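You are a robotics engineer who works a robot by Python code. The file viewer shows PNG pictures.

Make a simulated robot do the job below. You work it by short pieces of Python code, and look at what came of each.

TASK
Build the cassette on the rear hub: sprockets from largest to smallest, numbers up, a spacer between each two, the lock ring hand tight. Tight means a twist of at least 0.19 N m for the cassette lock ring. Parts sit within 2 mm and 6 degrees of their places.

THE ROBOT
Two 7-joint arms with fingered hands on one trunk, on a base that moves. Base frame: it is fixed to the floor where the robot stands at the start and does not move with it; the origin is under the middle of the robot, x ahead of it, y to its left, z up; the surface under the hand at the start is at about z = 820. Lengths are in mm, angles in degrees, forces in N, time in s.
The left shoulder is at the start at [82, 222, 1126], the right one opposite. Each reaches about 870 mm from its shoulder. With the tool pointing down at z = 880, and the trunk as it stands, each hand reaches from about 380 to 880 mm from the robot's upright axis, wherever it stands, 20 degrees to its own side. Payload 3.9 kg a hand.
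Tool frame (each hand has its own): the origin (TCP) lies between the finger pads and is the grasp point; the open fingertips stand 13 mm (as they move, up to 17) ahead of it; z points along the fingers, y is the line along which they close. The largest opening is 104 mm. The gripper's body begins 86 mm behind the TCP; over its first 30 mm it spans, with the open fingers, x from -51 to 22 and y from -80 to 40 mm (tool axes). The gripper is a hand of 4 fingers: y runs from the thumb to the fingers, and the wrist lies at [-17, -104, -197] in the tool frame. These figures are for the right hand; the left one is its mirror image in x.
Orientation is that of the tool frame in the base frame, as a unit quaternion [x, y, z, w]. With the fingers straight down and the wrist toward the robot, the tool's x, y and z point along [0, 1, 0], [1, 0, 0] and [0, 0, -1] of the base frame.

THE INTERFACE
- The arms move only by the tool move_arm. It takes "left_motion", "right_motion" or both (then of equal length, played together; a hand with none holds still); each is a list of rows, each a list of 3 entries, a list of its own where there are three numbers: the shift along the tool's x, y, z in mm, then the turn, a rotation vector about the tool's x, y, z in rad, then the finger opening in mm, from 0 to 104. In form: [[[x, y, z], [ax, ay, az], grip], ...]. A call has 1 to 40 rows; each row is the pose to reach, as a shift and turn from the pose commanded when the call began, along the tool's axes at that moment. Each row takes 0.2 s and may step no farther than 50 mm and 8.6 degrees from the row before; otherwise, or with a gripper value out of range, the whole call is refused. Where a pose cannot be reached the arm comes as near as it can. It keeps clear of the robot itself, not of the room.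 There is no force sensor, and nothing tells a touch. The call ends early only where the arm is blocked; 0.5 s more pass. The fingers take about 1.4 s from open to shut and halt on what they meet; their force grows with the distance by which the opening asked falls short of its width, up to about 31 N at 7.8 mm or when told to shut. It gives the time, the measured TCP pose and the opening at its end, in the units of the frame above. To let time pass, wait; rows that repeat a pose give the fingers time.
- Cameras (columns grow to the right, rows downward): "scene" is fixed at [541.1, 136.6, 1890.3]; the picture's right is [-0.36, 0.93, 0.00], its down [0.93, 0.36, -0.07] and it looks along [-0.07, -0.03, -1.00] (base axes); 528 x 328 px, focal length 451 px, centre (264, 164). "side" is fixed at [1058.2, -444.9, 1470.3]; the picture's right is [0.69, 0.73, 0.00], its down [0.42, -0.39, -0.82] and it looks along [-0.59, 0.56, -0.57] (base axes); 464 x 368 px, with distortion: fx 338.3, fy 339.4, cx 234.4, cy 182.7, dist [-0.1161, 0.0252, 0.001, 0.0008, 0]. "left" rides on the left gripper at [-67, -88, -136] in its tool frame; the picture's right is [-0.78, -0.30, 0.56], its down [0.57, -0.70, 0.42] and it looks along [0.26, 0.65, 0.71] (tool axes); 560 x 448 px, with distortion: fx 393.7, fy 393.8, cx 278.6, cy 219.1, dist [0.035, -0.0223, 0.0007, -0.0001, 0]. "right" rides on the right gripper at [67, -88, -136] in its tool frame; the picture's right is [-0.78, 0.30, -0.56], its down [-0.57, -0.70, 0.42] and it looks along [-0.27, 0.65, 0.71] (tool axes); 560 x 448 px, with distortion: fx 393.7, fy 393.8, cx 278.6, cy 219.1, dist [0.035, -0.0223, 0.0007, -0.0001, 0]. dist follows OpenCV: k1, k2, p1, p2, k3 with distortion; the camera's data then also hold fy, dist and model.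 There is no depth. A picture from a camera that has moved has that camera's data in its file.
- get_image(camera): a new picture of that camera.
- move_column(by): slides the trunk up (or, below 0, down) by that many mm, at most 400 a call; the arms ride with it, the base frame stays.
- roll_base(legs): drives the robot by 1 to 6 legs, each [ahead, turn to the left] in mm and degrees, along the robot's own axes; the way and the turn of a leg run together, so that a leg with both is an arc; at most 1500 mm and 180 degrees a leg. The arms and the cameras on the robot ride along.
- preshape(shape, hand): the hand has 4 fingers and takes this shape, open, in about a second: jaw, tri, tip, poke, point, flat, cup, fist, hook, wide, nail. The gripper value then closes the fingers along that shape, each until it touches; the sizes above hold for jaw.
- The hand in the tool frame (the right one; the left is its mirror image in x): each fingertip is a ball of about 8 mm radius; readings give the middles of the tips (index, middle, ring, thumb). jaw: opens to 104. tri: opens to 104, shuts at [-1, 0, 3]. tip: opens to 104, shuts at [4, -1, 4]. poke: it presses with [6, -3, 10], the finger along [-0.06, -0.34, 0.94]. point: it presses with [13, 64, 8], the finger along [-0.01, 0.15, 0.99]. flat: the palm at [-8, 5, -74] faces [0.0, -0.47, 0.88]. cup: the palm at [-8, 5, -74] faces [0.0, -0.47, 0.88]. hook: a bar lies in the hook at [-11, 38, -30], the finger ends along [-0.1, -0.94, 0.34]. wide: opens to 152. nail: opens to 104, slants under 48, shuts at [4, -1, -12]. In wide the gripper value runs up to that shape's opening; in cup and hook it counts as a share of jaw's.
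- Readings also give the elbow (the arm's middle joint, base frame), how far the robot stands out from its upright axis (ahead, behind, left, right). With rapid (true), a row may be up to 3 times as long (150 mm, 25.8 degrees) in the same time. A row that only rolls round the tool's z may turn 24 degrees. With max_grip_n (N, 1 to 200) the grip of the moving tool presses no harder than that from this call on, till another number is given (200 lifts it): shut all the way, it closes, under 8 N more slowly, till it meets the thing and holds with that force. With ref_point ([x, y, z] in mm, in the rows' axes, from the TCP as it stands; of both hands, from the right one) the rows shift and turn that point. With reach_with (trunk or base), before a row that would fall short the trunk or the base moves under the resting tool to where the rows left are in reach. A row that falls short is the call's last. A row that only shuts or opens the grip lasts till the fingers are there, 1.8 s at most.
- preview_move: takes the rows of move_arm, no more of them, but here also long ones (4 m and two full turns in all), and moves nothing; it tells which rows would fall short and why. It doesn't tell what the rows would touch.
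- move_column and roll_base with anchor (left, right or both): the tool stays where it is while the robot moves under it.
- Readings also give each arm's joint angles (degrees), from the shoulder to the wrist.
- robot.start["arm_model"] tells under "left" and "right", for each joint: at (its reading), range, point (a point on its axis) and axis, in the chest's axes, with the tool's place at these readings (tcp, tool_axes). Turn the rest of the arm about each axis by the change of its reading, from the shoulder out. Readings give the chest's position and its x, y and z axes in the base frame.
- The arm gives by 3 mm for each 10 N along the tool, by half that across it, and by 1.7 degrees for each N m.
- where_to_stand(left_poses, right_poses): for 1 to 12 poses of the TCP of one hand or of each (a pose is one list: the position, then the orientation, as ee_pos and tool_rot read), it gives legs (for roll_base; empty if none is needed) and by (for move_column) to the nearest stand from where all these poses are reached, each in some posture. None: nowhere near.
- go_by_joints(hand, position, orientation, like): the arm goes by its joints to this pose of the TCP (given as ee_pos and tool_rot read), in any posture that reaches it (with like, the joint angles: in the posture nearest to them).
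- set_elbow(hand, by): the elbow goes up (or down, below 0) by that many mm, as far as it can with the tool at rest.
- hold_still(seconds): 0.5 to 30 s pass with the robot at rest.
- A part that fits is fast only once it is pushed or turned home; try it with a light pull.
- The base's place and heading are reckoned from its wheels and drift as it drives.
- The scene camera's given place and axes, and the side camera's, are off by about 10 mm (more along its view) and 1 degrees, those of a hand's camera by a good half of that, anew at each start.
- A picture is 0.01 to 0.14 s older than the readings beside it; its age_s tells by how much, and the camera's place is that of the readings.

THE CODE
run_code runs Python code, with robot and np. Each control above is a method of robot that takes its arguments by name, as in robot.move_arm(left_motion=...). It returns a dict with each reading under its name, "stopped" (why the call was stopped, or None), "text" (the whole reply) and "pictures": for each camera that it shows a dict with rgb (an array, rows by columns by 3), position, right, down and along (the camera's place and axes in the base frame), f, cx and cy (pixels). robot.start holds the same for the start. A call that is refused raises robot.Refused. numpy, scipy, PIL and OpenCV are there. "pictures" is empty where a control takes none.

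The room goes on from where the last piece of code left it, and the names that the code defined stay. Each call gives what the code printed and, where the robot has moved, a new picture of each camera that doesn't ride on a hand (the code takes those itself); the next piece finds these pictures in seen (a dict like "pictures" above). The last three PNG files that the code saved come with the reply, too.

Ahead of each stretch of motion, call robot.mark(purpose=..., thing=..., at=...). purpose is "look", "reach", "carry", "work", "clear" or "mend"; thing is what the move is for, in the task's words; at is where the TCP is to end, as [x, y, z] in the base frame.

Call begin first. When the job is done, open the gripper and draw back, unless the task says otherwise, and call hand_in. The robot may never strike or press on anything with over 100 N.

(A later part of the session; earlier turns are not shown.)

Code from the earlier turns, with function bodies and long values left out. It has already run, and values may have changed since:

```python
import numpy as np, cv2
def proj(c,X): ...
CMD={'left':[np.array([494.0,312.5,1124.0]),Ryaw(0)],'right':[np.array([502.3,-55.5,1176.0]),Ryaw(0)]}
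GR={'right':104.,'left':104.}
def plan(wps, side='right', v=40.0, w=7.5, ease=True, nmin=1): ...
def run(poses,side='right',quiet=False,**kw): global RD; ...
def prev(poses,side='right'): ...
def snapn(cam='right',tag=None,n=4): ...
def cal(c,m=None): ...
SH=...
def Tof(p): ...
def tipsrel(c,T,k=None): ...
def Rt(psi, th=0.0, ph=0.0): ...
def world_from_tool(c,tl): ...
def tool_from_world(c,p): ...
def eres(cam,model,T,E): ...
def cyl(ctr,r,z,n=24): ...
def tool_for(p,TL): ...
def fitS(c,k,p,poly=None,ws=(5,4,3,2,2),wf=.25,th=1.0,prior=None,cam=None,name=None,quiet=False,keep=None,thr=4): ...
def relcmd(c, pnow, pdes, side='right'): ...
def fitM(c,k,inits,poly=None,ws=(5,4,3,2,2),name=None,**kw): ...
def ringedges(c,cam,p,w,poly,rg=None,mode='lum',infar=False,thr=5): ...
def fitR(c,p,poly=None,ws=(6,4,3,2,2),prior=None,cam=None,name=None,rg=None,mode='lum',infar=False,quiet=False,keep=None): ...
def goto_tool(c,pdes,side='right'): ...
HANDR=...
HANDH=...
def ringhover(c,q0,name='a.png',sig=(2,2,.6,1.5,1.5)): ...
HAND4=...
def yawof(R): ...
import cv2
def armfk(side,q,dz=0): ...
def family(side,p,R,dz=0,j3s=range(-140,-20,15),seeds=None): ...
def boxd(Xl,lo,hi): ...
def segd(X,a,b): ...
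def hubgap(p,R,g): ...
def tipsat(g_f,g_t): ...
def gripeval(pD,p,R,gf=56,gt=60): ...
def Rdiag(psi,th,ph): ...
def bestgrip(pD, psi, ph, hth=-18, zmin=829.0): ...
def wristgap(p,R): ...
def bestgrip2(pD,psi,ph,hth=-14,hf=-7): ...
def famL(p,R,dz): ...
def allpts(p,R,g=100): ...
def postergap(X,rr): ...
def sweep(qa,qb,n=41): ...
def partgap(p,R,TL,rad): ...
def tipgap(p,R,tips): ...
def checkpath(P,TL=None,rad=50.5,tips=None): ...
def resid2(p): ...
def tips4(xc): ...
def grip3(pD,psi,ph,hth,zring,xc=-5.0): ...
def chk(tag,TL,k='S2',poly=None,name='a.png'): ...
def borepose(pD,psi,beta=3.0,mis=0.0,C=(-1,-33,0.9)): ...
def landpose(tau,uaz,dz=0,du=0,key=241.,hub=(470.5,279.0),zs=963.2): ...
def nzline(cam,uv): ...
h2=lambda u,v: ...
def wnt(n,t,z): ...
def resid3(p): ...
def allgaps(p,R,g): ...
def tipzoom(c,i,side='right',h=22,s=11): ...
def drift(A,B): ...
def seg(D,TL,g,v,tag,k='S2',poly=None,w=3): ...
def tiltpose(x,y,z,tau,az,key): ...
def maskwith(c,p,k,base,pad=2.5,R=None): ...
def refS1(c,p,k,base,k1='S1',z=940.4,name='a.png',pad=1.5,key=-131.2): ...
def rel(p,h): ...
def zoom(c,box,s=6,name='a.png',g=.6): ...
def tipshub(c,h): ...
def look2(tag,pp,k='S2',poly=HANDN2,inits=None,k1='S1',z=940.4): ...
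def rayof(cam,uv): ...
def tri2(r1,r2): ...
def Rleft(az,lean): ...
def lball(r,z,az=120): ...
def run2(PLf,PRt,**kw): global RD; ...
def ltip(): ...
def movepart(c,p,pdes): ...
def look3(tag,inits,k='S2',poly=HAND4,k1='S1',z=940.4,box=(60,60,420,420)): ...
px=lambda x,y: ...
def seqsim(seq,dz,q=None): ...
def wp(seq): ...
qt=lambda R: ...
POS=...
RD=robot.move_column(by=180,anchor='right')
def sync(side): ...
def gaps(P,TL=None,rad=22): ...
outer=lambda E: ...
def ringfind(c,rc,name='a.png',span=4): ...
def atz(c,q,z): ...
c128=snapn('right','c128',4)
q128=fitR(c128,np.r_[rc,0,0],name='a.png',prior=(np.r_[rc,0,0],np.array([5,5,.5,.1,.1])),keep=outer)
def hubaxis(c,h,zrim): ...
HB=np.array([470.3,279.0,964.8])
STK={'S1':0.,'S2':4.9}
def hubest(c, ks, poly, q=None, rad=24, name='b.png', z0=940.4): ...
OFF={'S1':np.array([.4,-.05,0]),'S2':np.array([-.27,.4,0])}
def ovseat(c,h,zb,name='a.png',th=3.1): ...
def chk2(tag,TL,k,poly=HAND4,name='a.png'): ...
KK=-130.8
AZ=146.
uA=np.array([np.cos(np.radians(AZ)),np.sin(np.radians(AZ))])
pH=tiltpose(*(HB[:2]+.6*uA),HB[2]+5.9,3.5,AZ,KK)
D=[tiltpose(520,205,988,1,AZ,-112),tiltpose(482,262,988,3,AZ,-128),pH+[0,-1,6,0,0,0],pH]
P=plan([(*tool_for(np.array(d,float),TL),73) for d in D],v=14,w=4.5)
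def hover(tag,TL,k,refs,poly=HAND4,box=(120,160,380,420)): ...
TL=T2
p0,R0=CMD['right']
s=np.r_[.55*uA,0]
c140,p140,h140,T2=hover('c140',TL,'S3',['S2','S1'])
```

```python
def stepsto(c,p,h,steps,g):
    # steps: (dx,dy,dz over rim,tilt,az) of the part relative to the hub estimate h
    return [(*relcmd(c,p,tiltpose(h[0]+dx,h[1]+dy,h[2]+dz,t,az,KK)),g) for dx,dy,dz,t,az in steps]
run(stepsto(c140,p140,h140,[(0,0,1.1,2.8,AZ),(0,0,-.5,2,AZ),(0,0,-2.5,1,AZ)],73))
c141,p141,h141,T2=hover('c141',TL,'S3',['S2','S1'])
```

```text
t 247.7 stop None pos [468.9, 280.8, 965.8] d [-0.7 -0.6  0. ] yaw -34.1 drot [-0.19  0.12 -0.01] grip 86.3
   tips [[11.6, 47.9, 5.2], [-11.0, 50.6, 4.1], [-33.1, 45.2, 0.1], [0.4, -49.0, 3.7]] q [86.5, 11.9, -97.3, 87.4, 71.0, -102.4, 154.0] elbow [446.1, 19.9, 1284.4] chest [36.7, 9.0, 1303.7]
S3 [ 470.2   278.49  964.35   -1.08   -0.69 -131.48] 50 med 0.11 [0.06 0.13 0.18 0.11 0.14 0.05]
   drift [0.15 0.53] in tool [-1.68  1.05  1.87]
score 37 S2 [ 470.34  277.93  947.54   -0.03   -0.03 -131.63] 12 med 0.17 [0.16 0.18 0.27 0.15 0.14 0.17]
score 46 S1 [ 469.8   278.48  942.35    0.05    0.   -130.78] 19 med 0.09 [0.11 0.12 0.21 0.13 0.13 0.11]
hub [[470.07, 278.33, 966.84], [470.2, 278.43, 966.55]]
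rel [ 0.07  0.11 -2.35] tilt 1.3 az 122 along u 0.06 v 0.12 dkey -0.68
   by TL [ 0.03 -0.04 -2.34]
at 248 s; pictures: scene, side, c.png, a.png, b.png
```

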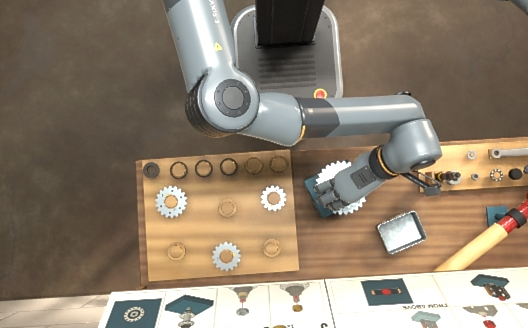

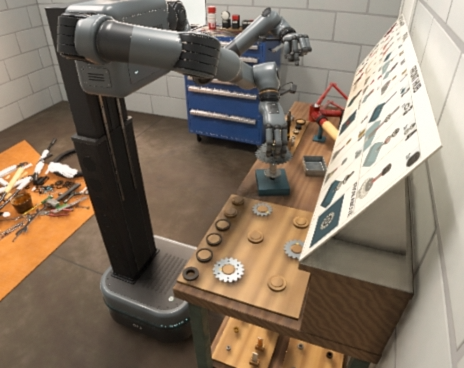

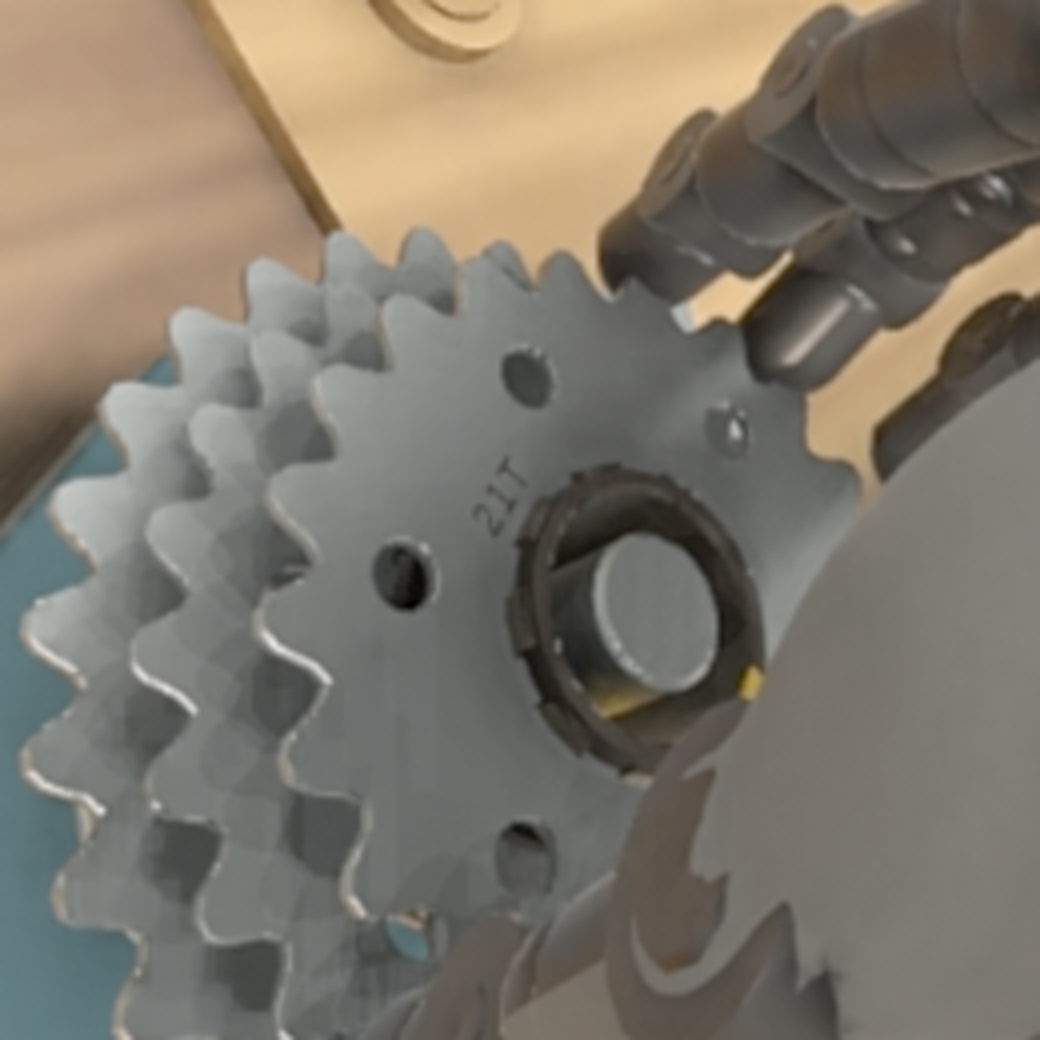

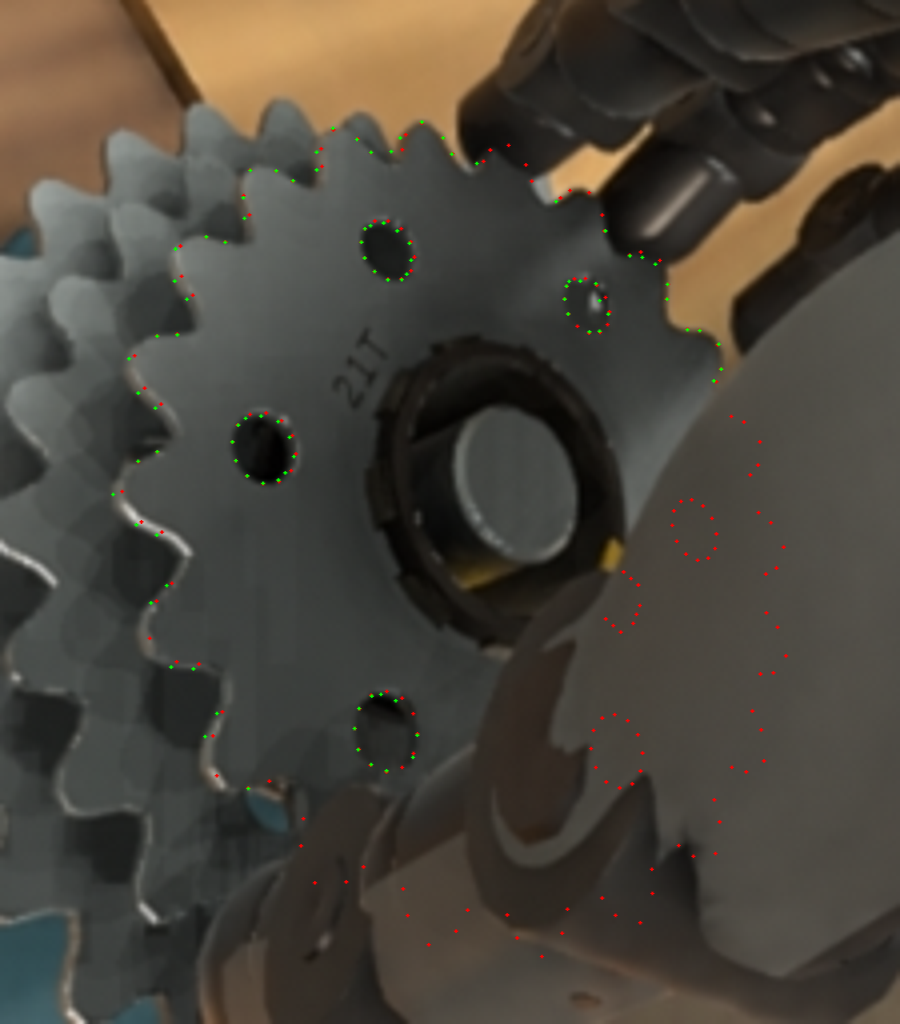

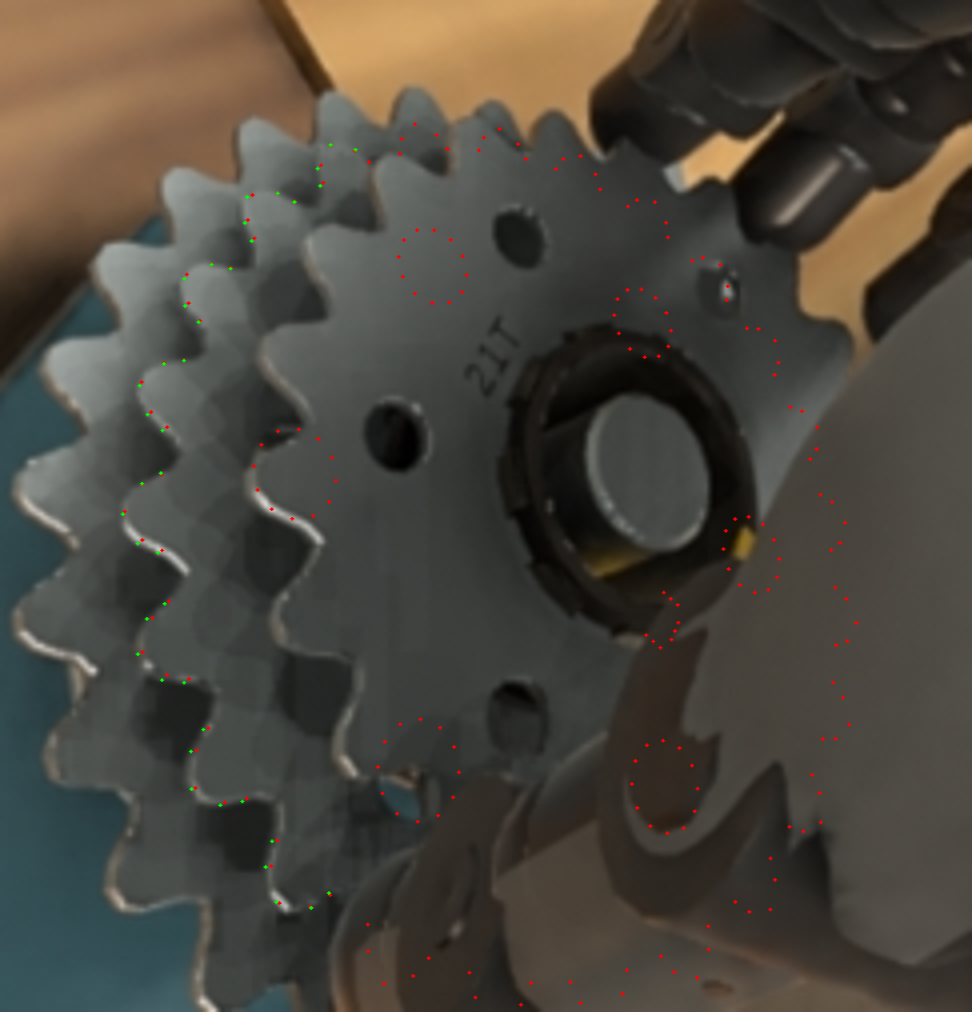

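```python
P=stepsto(c141,p141,h141,[(0,0,-4.5,.5,AZ),(0,0,-6.5,0,AZ)],73); run(P,quiet=True)
robot.mark(purpose='clear',thing='21T sprocket',at=[470,281,995])
run([(P[-1][0],P[-1][1],98)])
def seatcheck(tag,k,refs,zs,poly=HAND4):
    c=snapn('right',tag,4); zoom(c,(120,160,380,420),4,'c.png')
    p=fitM(c,k,[[HB[0]+dx,HB[1]+dy,940.7+zs+dz,0,0,KK] for dx,dy,dz in ((0,0,0),(1,0,0),(-1,0,0),(0,1,0),(0,-1,0),(0,0,2))],poly=poly,name='a.png',keep=lambda E,md:np.array([cv2.pointPolygonTest(cv2.convexHull(proj(cal(c),np.vstack([cyl(HB,18,940.7+zs,24),cyl(HB,18,966,24)]))[:,:2].astype(np.float32)),(float(u),float(v)),False)<0 for u,v in E['m']]))
    h,o=hubest(c,refs,poly,p,rad=SH[k][0],name=None); rel(p,np.r_[h,0,0,KK]); print('over S1 %.2f'%(p[2]-h[2]+24.2)); return c,p,h
c142,p142,h142=seatcheck('c142','S3',['S2','S1'],10)
```

```text
t 250.2 stop None pos [469.3, 280.8, 961.3] d [-0.3 -0.5 -0.4] yaw -33.3 drot [-0.05 -0.16  0.17] grip 96.4
   tips [[12.2, 52.3, 4.9], [-11.7, 56.9, 4.2], [-34.8, 56.6, 0.8], [-0.3, -56.5, 2.5]] q [86.0, 12.8, -97.5, 88.5, 70.0, -100.9, 154.1] elbow [450.1, 16.0, 1285.7] chest [36.4, 8.9, 1303.7]
score 68 S3 [ 470.15  277.81  950.23    0.01   -0.63 -130.31] 48 med 0.16 [0.06 0.13 0.19 0.11 0.16 0.06]
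score 47 S2 [ 470.23  277.56  945.83   -0.11   -0.04 -131.53] 17 med 0.12 [0.13 0.15 0.2  0.12 0.13 0.13]
score 60 S1 [ 470.47  277.12  939.4     0.01   -0.03 -130.34] 30 med 0.09 [0.09 0.12 0.15 0.08 0.11 0.08]
hub [[469.96, 277.96, 965.13], [470.87, 277.07, 963.6]]
rel [ -0.26   0.29 -14.13] tilt 0.6 az 181 along u 0.26 v 0.29 dkey 0.49
over S1 10.07
at 250 s; pictures: scene, side, c.png, a.png
```

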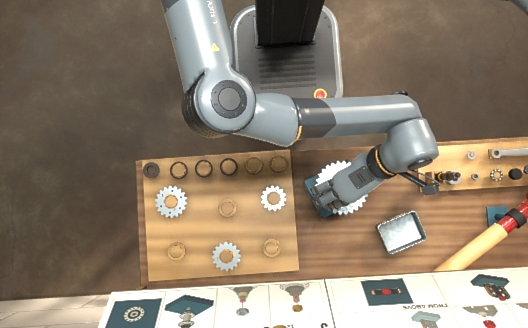

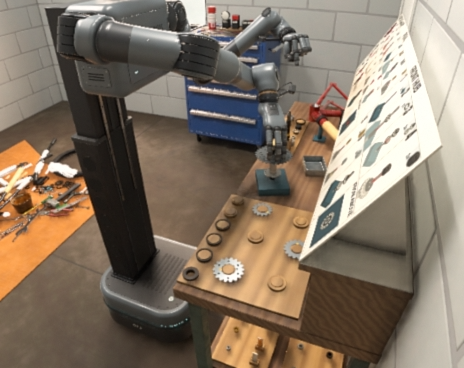

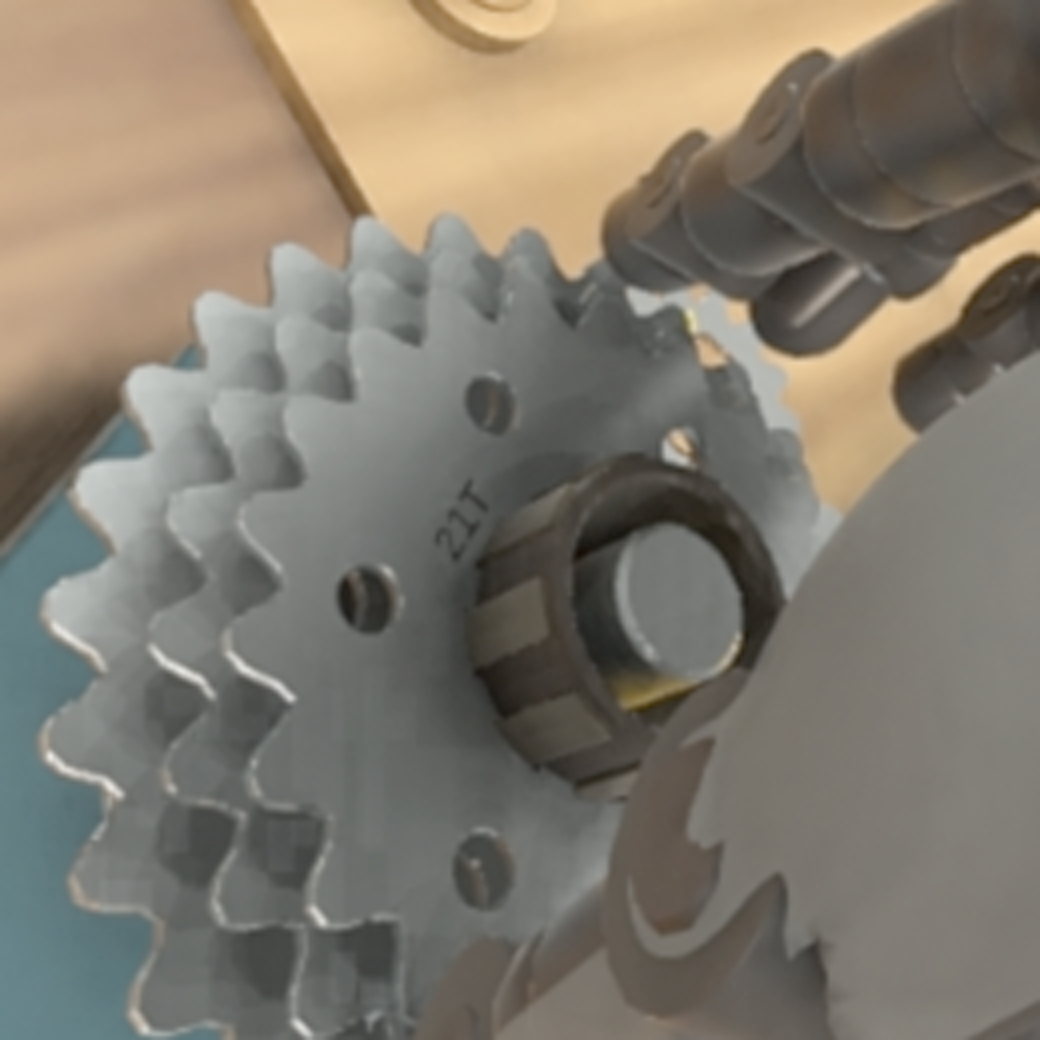

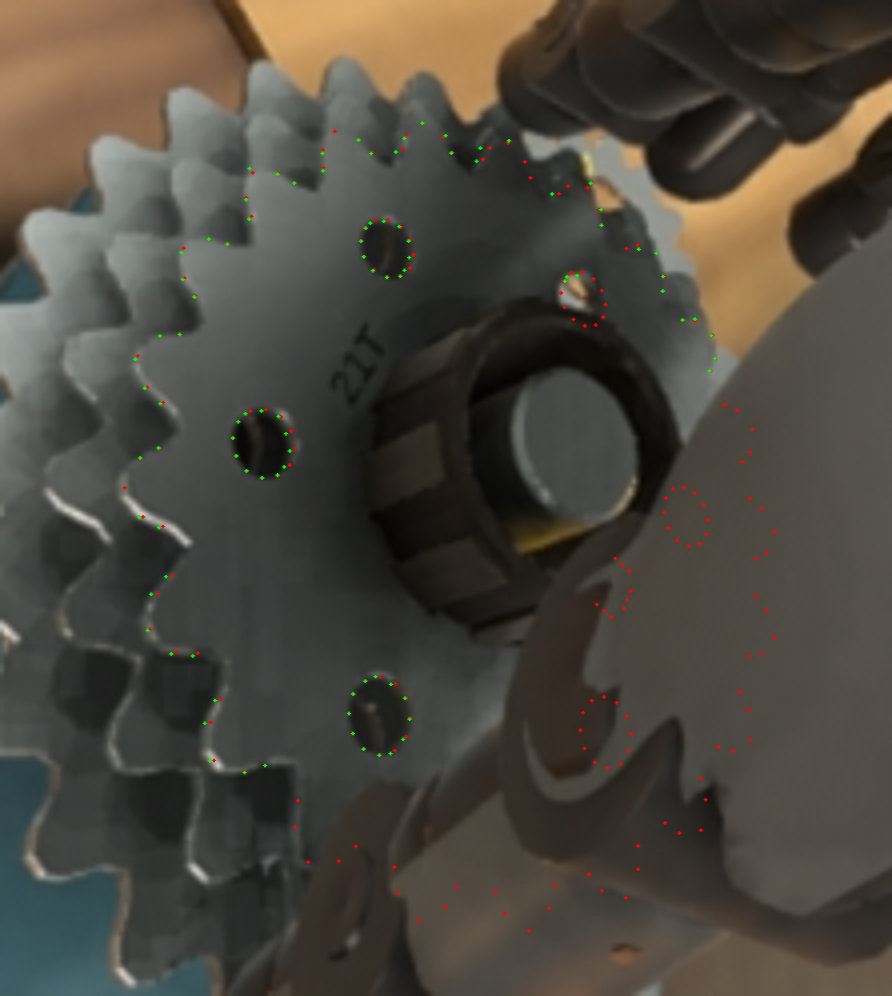

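```python
STK['S3']=9.9; OFF['S3']=np.array([.2,-.2,0])
def toring(k,yaw=25,via=None,tlr=np.array([-1,-.4,2.2])):
    p0,R0=CMD['right']; y0=yawof(R0); Rg=Rt(yaw,1.0); rc=POS[k]+[-.8,0,.8]; hov=rc-Rg@tlr+[0,0,24]; g0=GR['right']
    robot.mark(purpose='reach',thing='spacer',at=list((hov-[0,0,24]).round()))
    m=lambda f:y0+(yaw-y0)*f
    P=plan([(np.r_[p0[:2]+[0,-2],990],Rt(m(.03),1),g0),(np.r_[p0[:2]*.68+hov[:2]*.32,992],Rt(m(.4),1),g0*.6+56*.4),(np.r_[p0[:2]*.12+hov[:2]*.88,918],Rt(m(.92),1),58),(hov,Rg,56)],v=36,w=6.5)
    gaps(P); t=prev(P); print(t[:150].split('\n')[0]); return P,rc,Rg
P,rc,Rg=toring('R3'); run(P)
c143=snapn('right','c143',4); zoom(c143,(0,0,560,448),2,'b.png',.75)
q143=ringfind(c143,rc); tipsrel(c143,Tof(q143))
```

```text
rows 15 min gaps hand/body/wrist/cam/poster/part [ 30. 100.  94. 150. 127.  99.] from row 3 [ 32. 111. 105. 150. 128.  99.]
every row is in reach
t 253.8 stop None pos [517.1, 20.3, 869.2] d [ 0.6 -1.4  2.2] yaw 25.0 drot [0.01 0.09 0.01] grip 54.9
   tips [[10.1, 35.3, 4.2], [-10.6, 35.5, 4.2], [-32.0, 35.9, -0.3], [0.0, -36.2, 2.7]] q [68.6, 72.4, -124.6, 125.4, -5.3, -52.9, 123.1] elbow [469.7, -291.6, 1301.9] chest [38.3, 9.5, 1298.9]
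ring [516.54  20.72 842.18   0.01  -0.08] 52 med 0.08 [0.11 0.03 0.17 0.09 0.09]
   tip r 37.6 ang 40.9 h 22.6 
   tip r 37.9 ang 9.1 h 22.5 
   tip r 48.6 ang -15.9 h 26.9 
   tip r 35.3 ang -155.3 h 22.9 
   in tool [-0.3  -1.25 26.18] axis [0.21 0.88] tool [517.18  21.26 868.38]
at 254 s; pictures: scene, side, b.png, a.png
```

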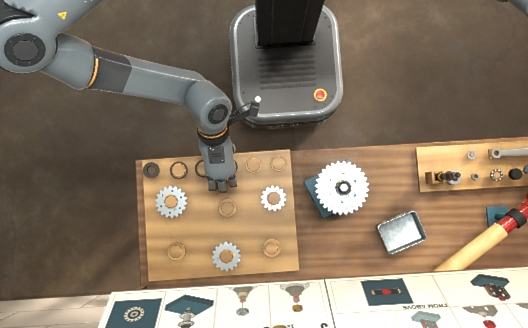

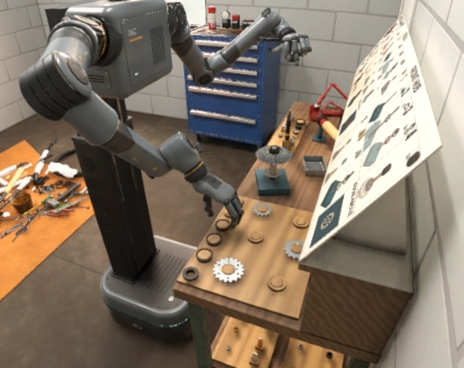

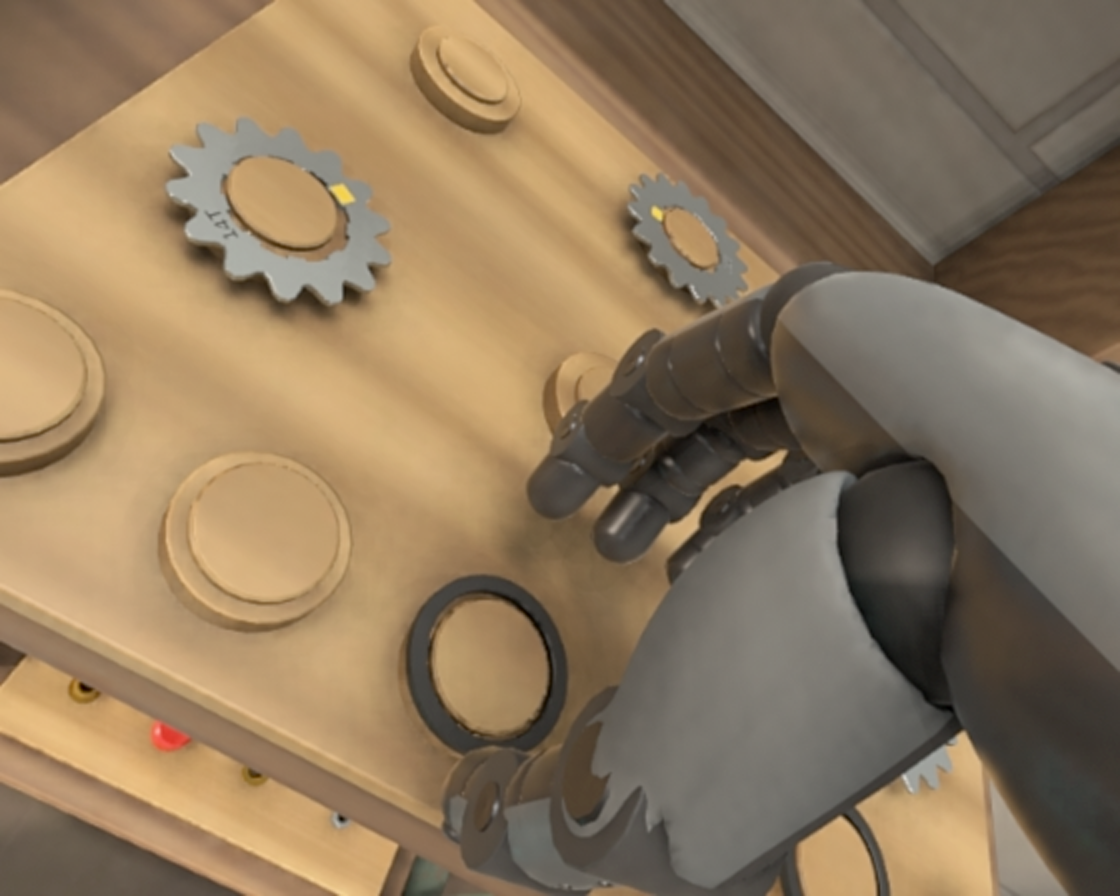

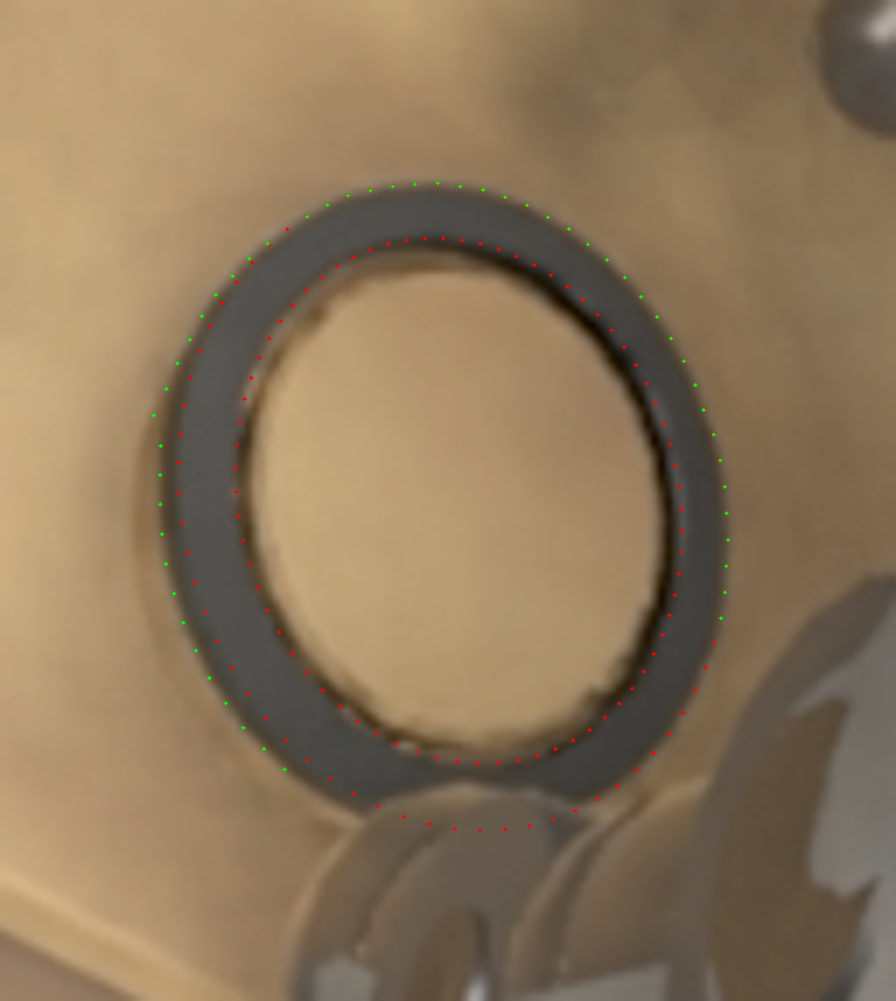

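```python
def downring(c,q,Rg,tag,tlr=np.array([-1,-.5,2.4]),dzb=-.4):
    rc=atz(c,q,q[2]+dzb); tg=goto_tool(c,rc-Rg@tlr); p0,R0=CMD['right']; print(tg.round(1))
    run([(p0*.6+tg*.4,Rg,56),(p0*.2+tg*.8,Rg,54),(tg,Rg,52)])
    c2=snapn('right',tag,4)
    q2=fitR(c2,np.r_[rc,0,0],name='a.png',prior=(np.r_[rc,0,0],np.array([5,5,3,.1,.1])),keep=outer); tipsrel(c2,Tof(q2)); return c2,q2
c144,q144=downring(c143,q143,Rg,'c144')
```

```text
[516.1  22.2 842.8]
t 254.8 stop None pos [517.0, 22.7, 842.7] d [ 0.9  0.5 -0.1] yaw 25.0 drot [-0.09  0.15  0.  ] grip 52.6
   tips [[10.1, 33.7, 3.9], [-11.3, 33.5, 3.6], [-32.3, 33.7, 0.1], [-0.1, -34.7, 2.8]] q [65.1, 69.0, -123.6, 120.9, -7.3, -52.5, 125.1] elbow [466.8, -282.6, 1278.5] chest [38.1, 9.3, 1299.2]
ring [526.76  19.37 827.15   0.     0.15] 36 med 0.41 [0.2  0.07 0.27 0.1  0.1 ]
   tip r 32.3 ang 56.7 h 13.4 
   tip r 27.7 ang 15.7 h 13.7 
   tip r 37.5 ang -17.8 h 17.2 
   tip r 41.4 ang -164.2 h 13.3 
   in tool [-6.79  5.96 16.8 ] axis [0.02 1.01] tool [518.26  22.86 843.87]
at 255 s; pictures: scene, side, a.png
```

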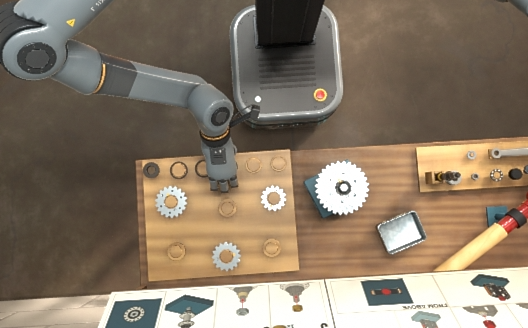

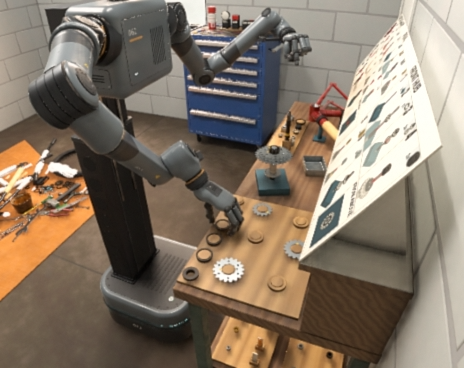

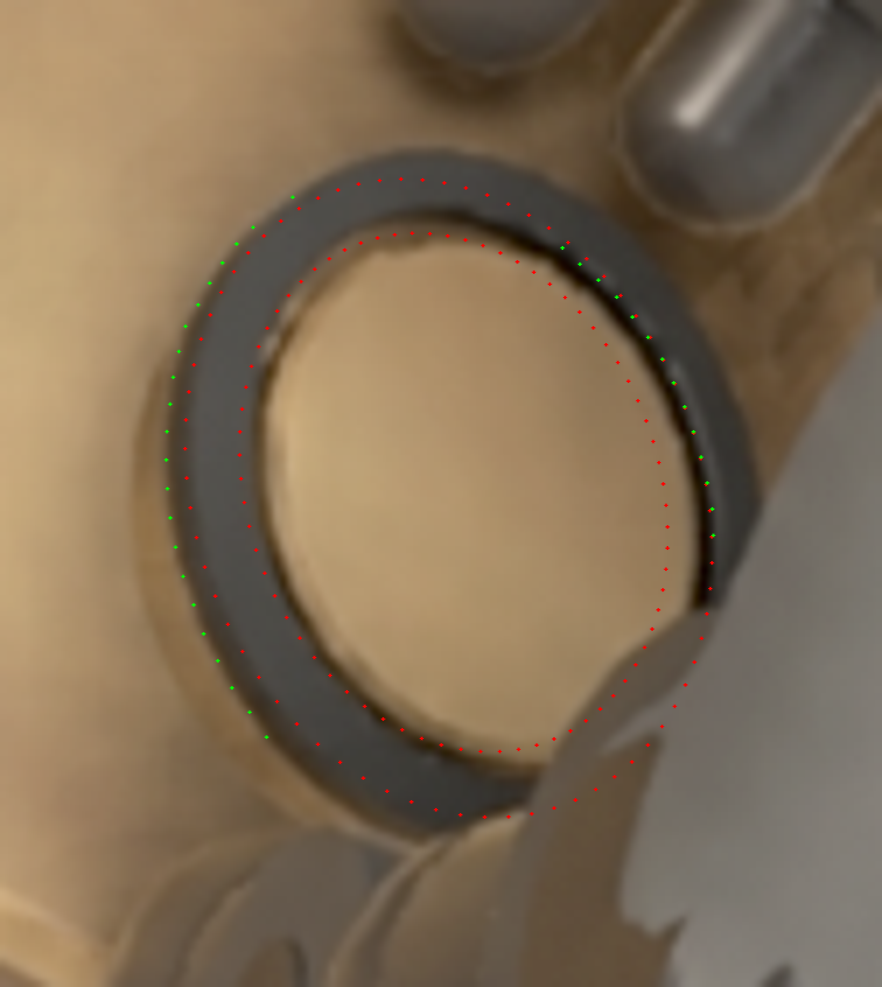

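```python
def ringfind2(c,q0,name='a.png',sz=3):
    best=None; cam=cal(c)
    for dx in (-2,-1,0,1,2):
        for dy in (-2,-1,0,1,2):
            try: q=fitR(c,q0+[dx,dy,0,0,0,0],quiet=True,ws=(3,2,2),prior=(q0,np.array([5,5,.3,.1,.1])),keep=outer)
            except Exception: continue
            md,E=ringedges(c,cam,q,2,HANDR); s=np.exp(-.5*(eres(cam,md,Tof(q),E)/.4)**2).sum()
            if best is None or s>best[0]: best=(s,q)
    return fitR(c,best[1],name=name,ws=(2,2),prior=(best[1],np.array([5,5,sz,.1,.1])),keep=outer)
TLn=(np.array([-1,-.5,2.4]),tool_from_world(c128,q128)[1])
q0=world_from_tool(c144,TLn); q0[3:]=0
q144=ringfind2(c144,q0); tipsrel(c144,Tof(q144))
```

```text
ring [517.57  20.94 842.24  -0.03  -0.09] 31 med 0.06 [0.19 0.03 0.25 0.1  0.1 ]
   tip r 37.0 ang 43.3 h -1.8 
   tip r 36.3 ang 9.4 h -1.5 
   tip r 46.8 ang -16.2 h 1.9 
   tip r 33.2 ang -157.2 h -1.7 
   in tool [-1.45 -1.46  1.61] axis [0.15 0.81] tool [518.26  22.86 843.87]
at 255 s; pictures: a.png
```

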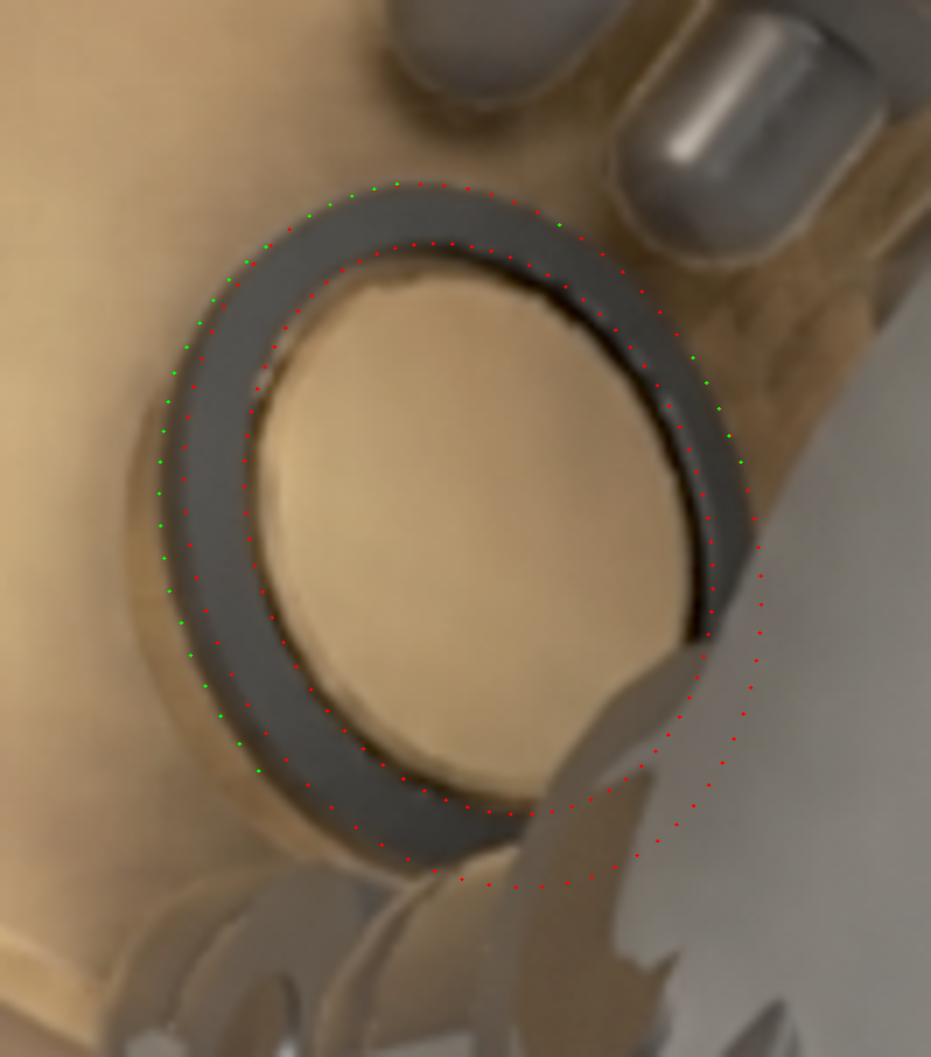

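```python
def closering(c,q,want=np.array([-1.1,-.5,2.8]),tag='x'):
    tl=tool_from_world(c,q); p0,R0=CMD['right']; p1=p0+R0@(tl[0]-want)
    run([(p1,R0,49),(p1,R0,32)],max_grip_n=6,quiet=True)
    robot.mark(purpose='carry',thing='spacer',at=[470,279,962])
    run([(p1+[0,0,3],R0,32),(p1+[0,0,10],R0,32),(p1+[0,2,22],R0,32)])
    c2=snapn('right',tag,4)
    q2=fitR(c2,world_from_tool(c2,(want,tl[1])),name='a.png',infar=True,ws=(4,3,2,2)); tipsrel(c2,Tof(q2)); return c2,q2,tool_from_world(c2,q2)
c145,q145,TLr=closering(c144,q144,tag='c145')
```

```text
t 257.4 stop None pos [514.6, 22.6, 867.4] d [-0.8 -0.8  1.4] yaw 25.0 drot [0.01 0.09 0.01] grip 37.7
   tips [[8.9, 25.0, 3.9], [-10.4, 27.3, 4.1], [-31.6, 19.8, 0.1], [0.3, -28.3, 1.8]] q [67.2, 71.9, -123.2, 125.1, -5.0, -53.4, 122.5] elbow [465.5, -291.9, 1291.2] chest [37.8, 9.4, 1299.2]
ring [517.54  22.8  862.25  -1.61  -0.5 ] 76 med 0.14 [0.25 0.04 0.35 0.17 0.21]
   tip r 27.0 ang 49.4 h 0.1 
   tip r 28.1 ang 8.2 h -0.7 
   tip r 35.2 ang -31.7 h 2.5 
   tip r 28.9 ang -160.1 h 0.9 
   in tool [-2.28  0.43  3.15] axis [1.84 1.11] tool [516.14  24.66 865.4 ]
at 257 s; pictures: scene, side, a.png
```

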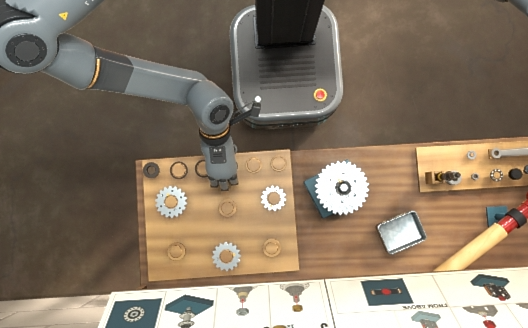

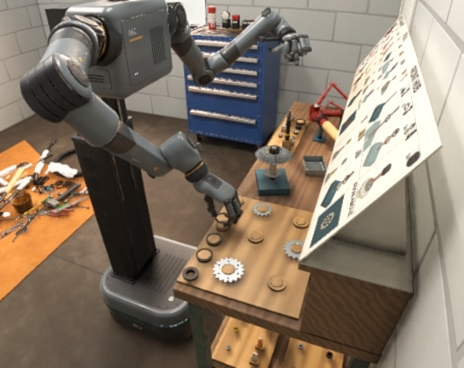

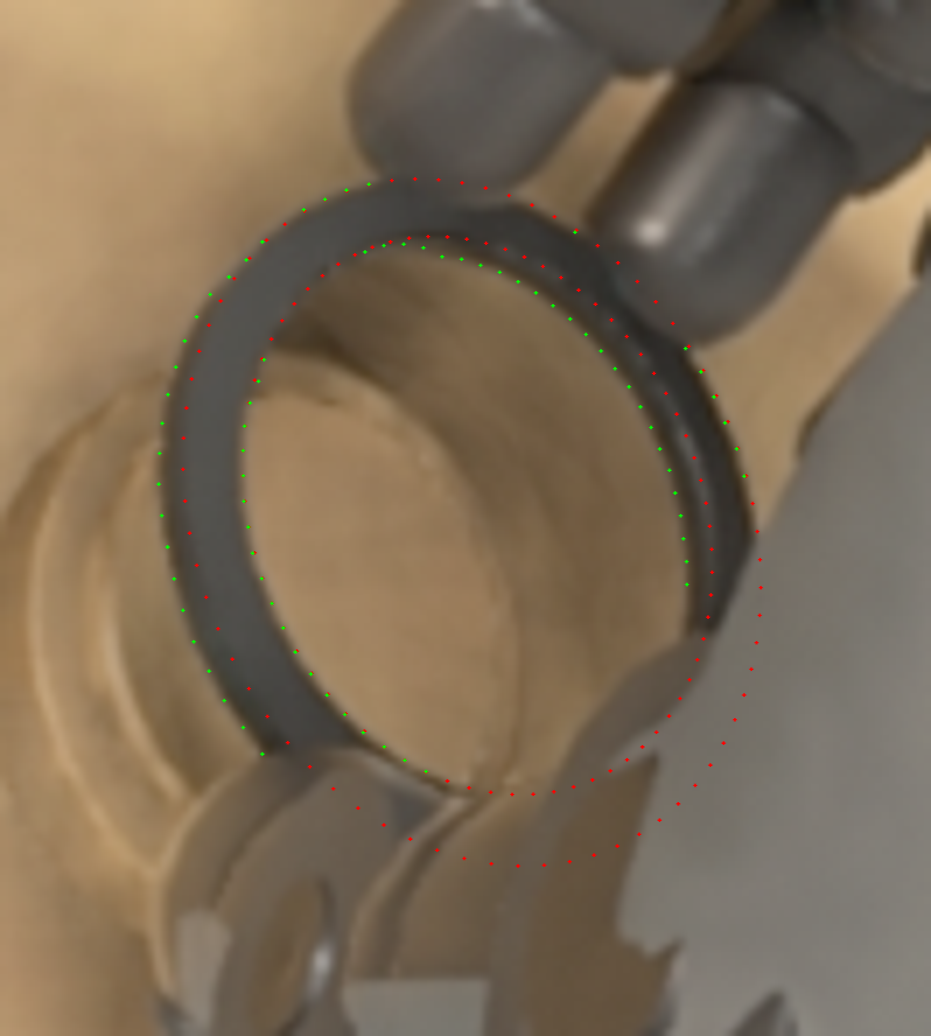

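```python
def carryring(q,TLr,h0=7.2,g=32):
    p1,R1=tool_for(np.r_[HB+[0,0,h0],0,0,q[5]],TLr); p0,R0=CMD['right']
    P=plan([(p0+[-3,14,45],R0,g),(np.r_[p0[:2]*.5+p1[:2]*.5,968],R1,g),(p1+[4,-46,15],R1,g),(p1+[0,-7,9],R1,g),(p1+[0,0,3.5],R1,g),(p1,R1,g)],v=24)
    gaps(P,TLr); print(prev(P)[:60].split('\n')[0],min(round(tipgap(p,R,RD['right_fingertips'])) for p,R,_ in P)); return P
def hoverR(tag,TLr,refs):
    c=snapn('right',tag,5); zoom(c,(200,220,350,390),6,'c.png',.55)
    q=ringhover(c,world_from_tool(c,TLr))
    h,_=hubest(c,refs,HANDH,q,name=None); e=world_from_tool(c,TLr); print('offset fit',(q[:3]-h).round(2),'by TL',(e[:3]-h).round(2),'tilt',e[3:5].round(1)); return c,q,h,e
P=carryring(q145,TLr); run(P)
c146,q146,h146,e146=hoverR('c146',TLr,['S3','S2','S1'])
```

```text
rows 17 min gaps hand/body/wrist/cam/poster/part [  4.  96.  89. 157. 126.   5.] from row 3 [  4.  96.  89. 157. 126.   5.]
every row is in reach 4
t 261.4 stop None pos [469.8, 280.5, 974.3] d [ 0.9 -0.3 -0.9] yaw 24.9 drot [ 0.1  -0.1  -0.06] grip 35.3
   tips [[8.9, 25.0, 3.9], [-10.9, 26.1, 3.8], [-31.6, 19.8, 0.1], [1.1, -27.9, 3.3]] q [85.4, 34.9, -105.0, 114.0, 35.9, -71.2, 118.0] elbow [496.1, -87.1, 1307.5] chest [37.2, 9.0, 1303.7]
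ring [472.42 279.76 970.12   2.26   0.75] 39 med 0.15 [0.49 0.04 0.53 0.42 0.51]
score 49 S3 [ 471.06  278.9   950.22    0.08   -0.15 -130.76] 31 med 0.17 [0.16 0.05 0.25 0.14 0.13 0.1 ]
score 46 S2 [ 471.8   278.46  945.13    0.08   -0.08 -131.36] 19 med 0.14 [0.17 0.06 0.21 0.14 0.12 0.12]
score 49 S1 [ 470.8   278.97  940.59   -0.     -0.1  -130.74] 24 med 0.08 [0.14 0.06 0.2  0.14 0.11 0.09]
hub [[471.26, 278.7, 964.52], [471.53, 278.86, 964.43], [471.2, 278.92, 964.79]]
offset fit [1.09 0.94 5.55] by TL [0.83 0.66 6.38] tilt [ 0.2 -0.2]
at 261 s; pictures: scene, side, c.png, a.png
```

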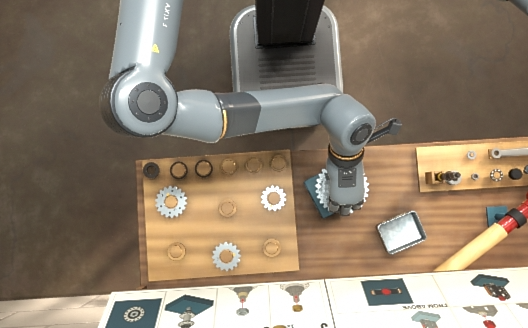

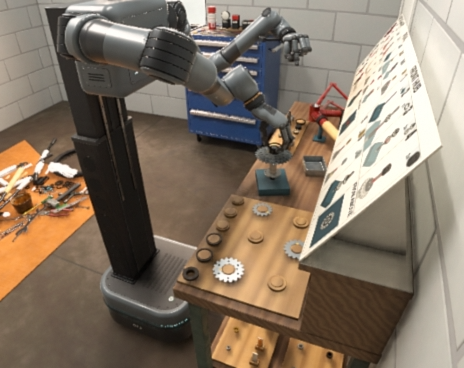

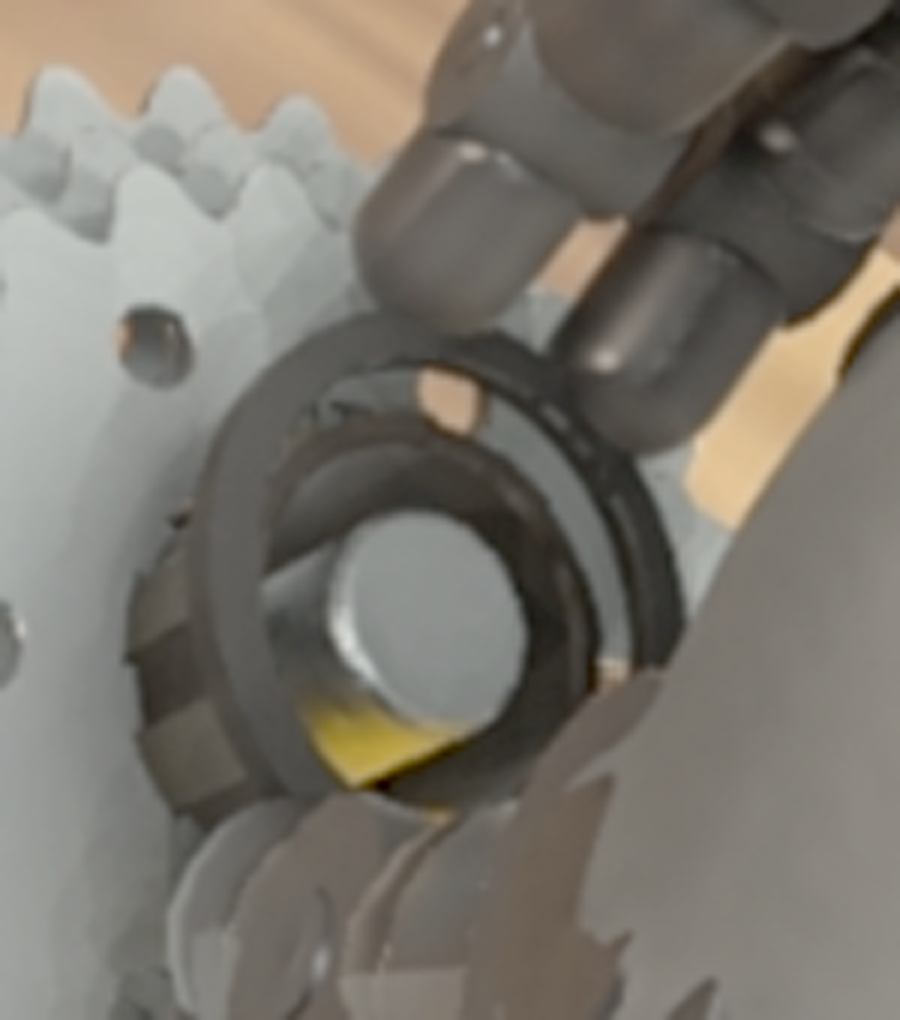

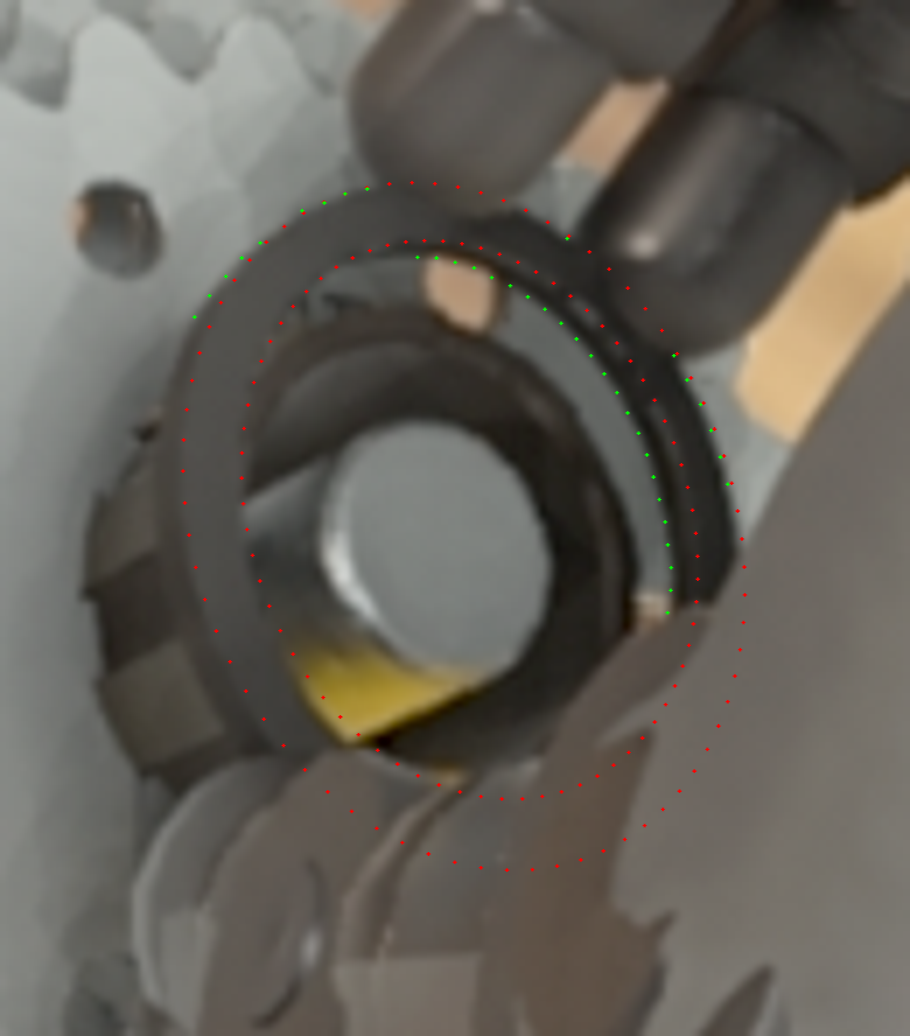

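```python
TLr=tool_from_world(c146,q146+[-.5,0,.2,-.5,-.6,0])
p0,R0=CMD['right']; sh=np.array([-.6,-.8,-3.4])
run([(p0+sh*[.9,.9,.4],R0,32),(p0+sh,R0,32)])
c147,q147,h147,e147=hoverR('c147',TLr,['S3','S2','S1'])
```

```text
t 262.2 stop None pos [469.3, 280.7, 971.8] d [ 1.   0.7 -0. ] yaw 24.9 drot [ 0.1  -0.1  -0.06] grip 35.3
   tips [[8.9, 25.0, 3.9], [-10.9, 26.1, 3.8], [-31.6, 19.8, 0.1], [1.1, -27.9, 3.3]] q [85.0, 34.7, -105.1, 113.8, 35.4, -71.2, 118.2] elbow [496.3, -86.8, 1307.3] chest [37.4, 8.9, 1303.7]
ring [472.23 280.35 967.27   2.04   0.56] 39 med 0.18 [0.49 0.04 0.54 0.45 0.55]
score 45 S3 [ 470.02  280.01  951.55    0.05   -0.12 -130.67] 27 med 0.12 [0.17 0.05 0.24 0.14 0.13 0.11]
score 41 S2 [ 471.17  279.57  945.83    0.07   -0.04 -131.16] 18 med 0.10 [0.17 0.08 0.2  0.14 0.12 0.13]
score 48 S1 [ 469.94  280.04  941.62   -0.02   -0.   -130.68] 24 med 0.09 [0.15 0.05 0.2  0.14 0.11 0.09]
hub [[470.22, 279.81, 965.85], [470.9, 279.97, 965.13], [470.34, 279.99, 965.82]]
offset fit [1.74 0.43 1.67] by TL [0.82 0.41 2.4 ] tilt [1.8 0.2]
at 262 s; pictures: scene, side, c.png, a.png
```

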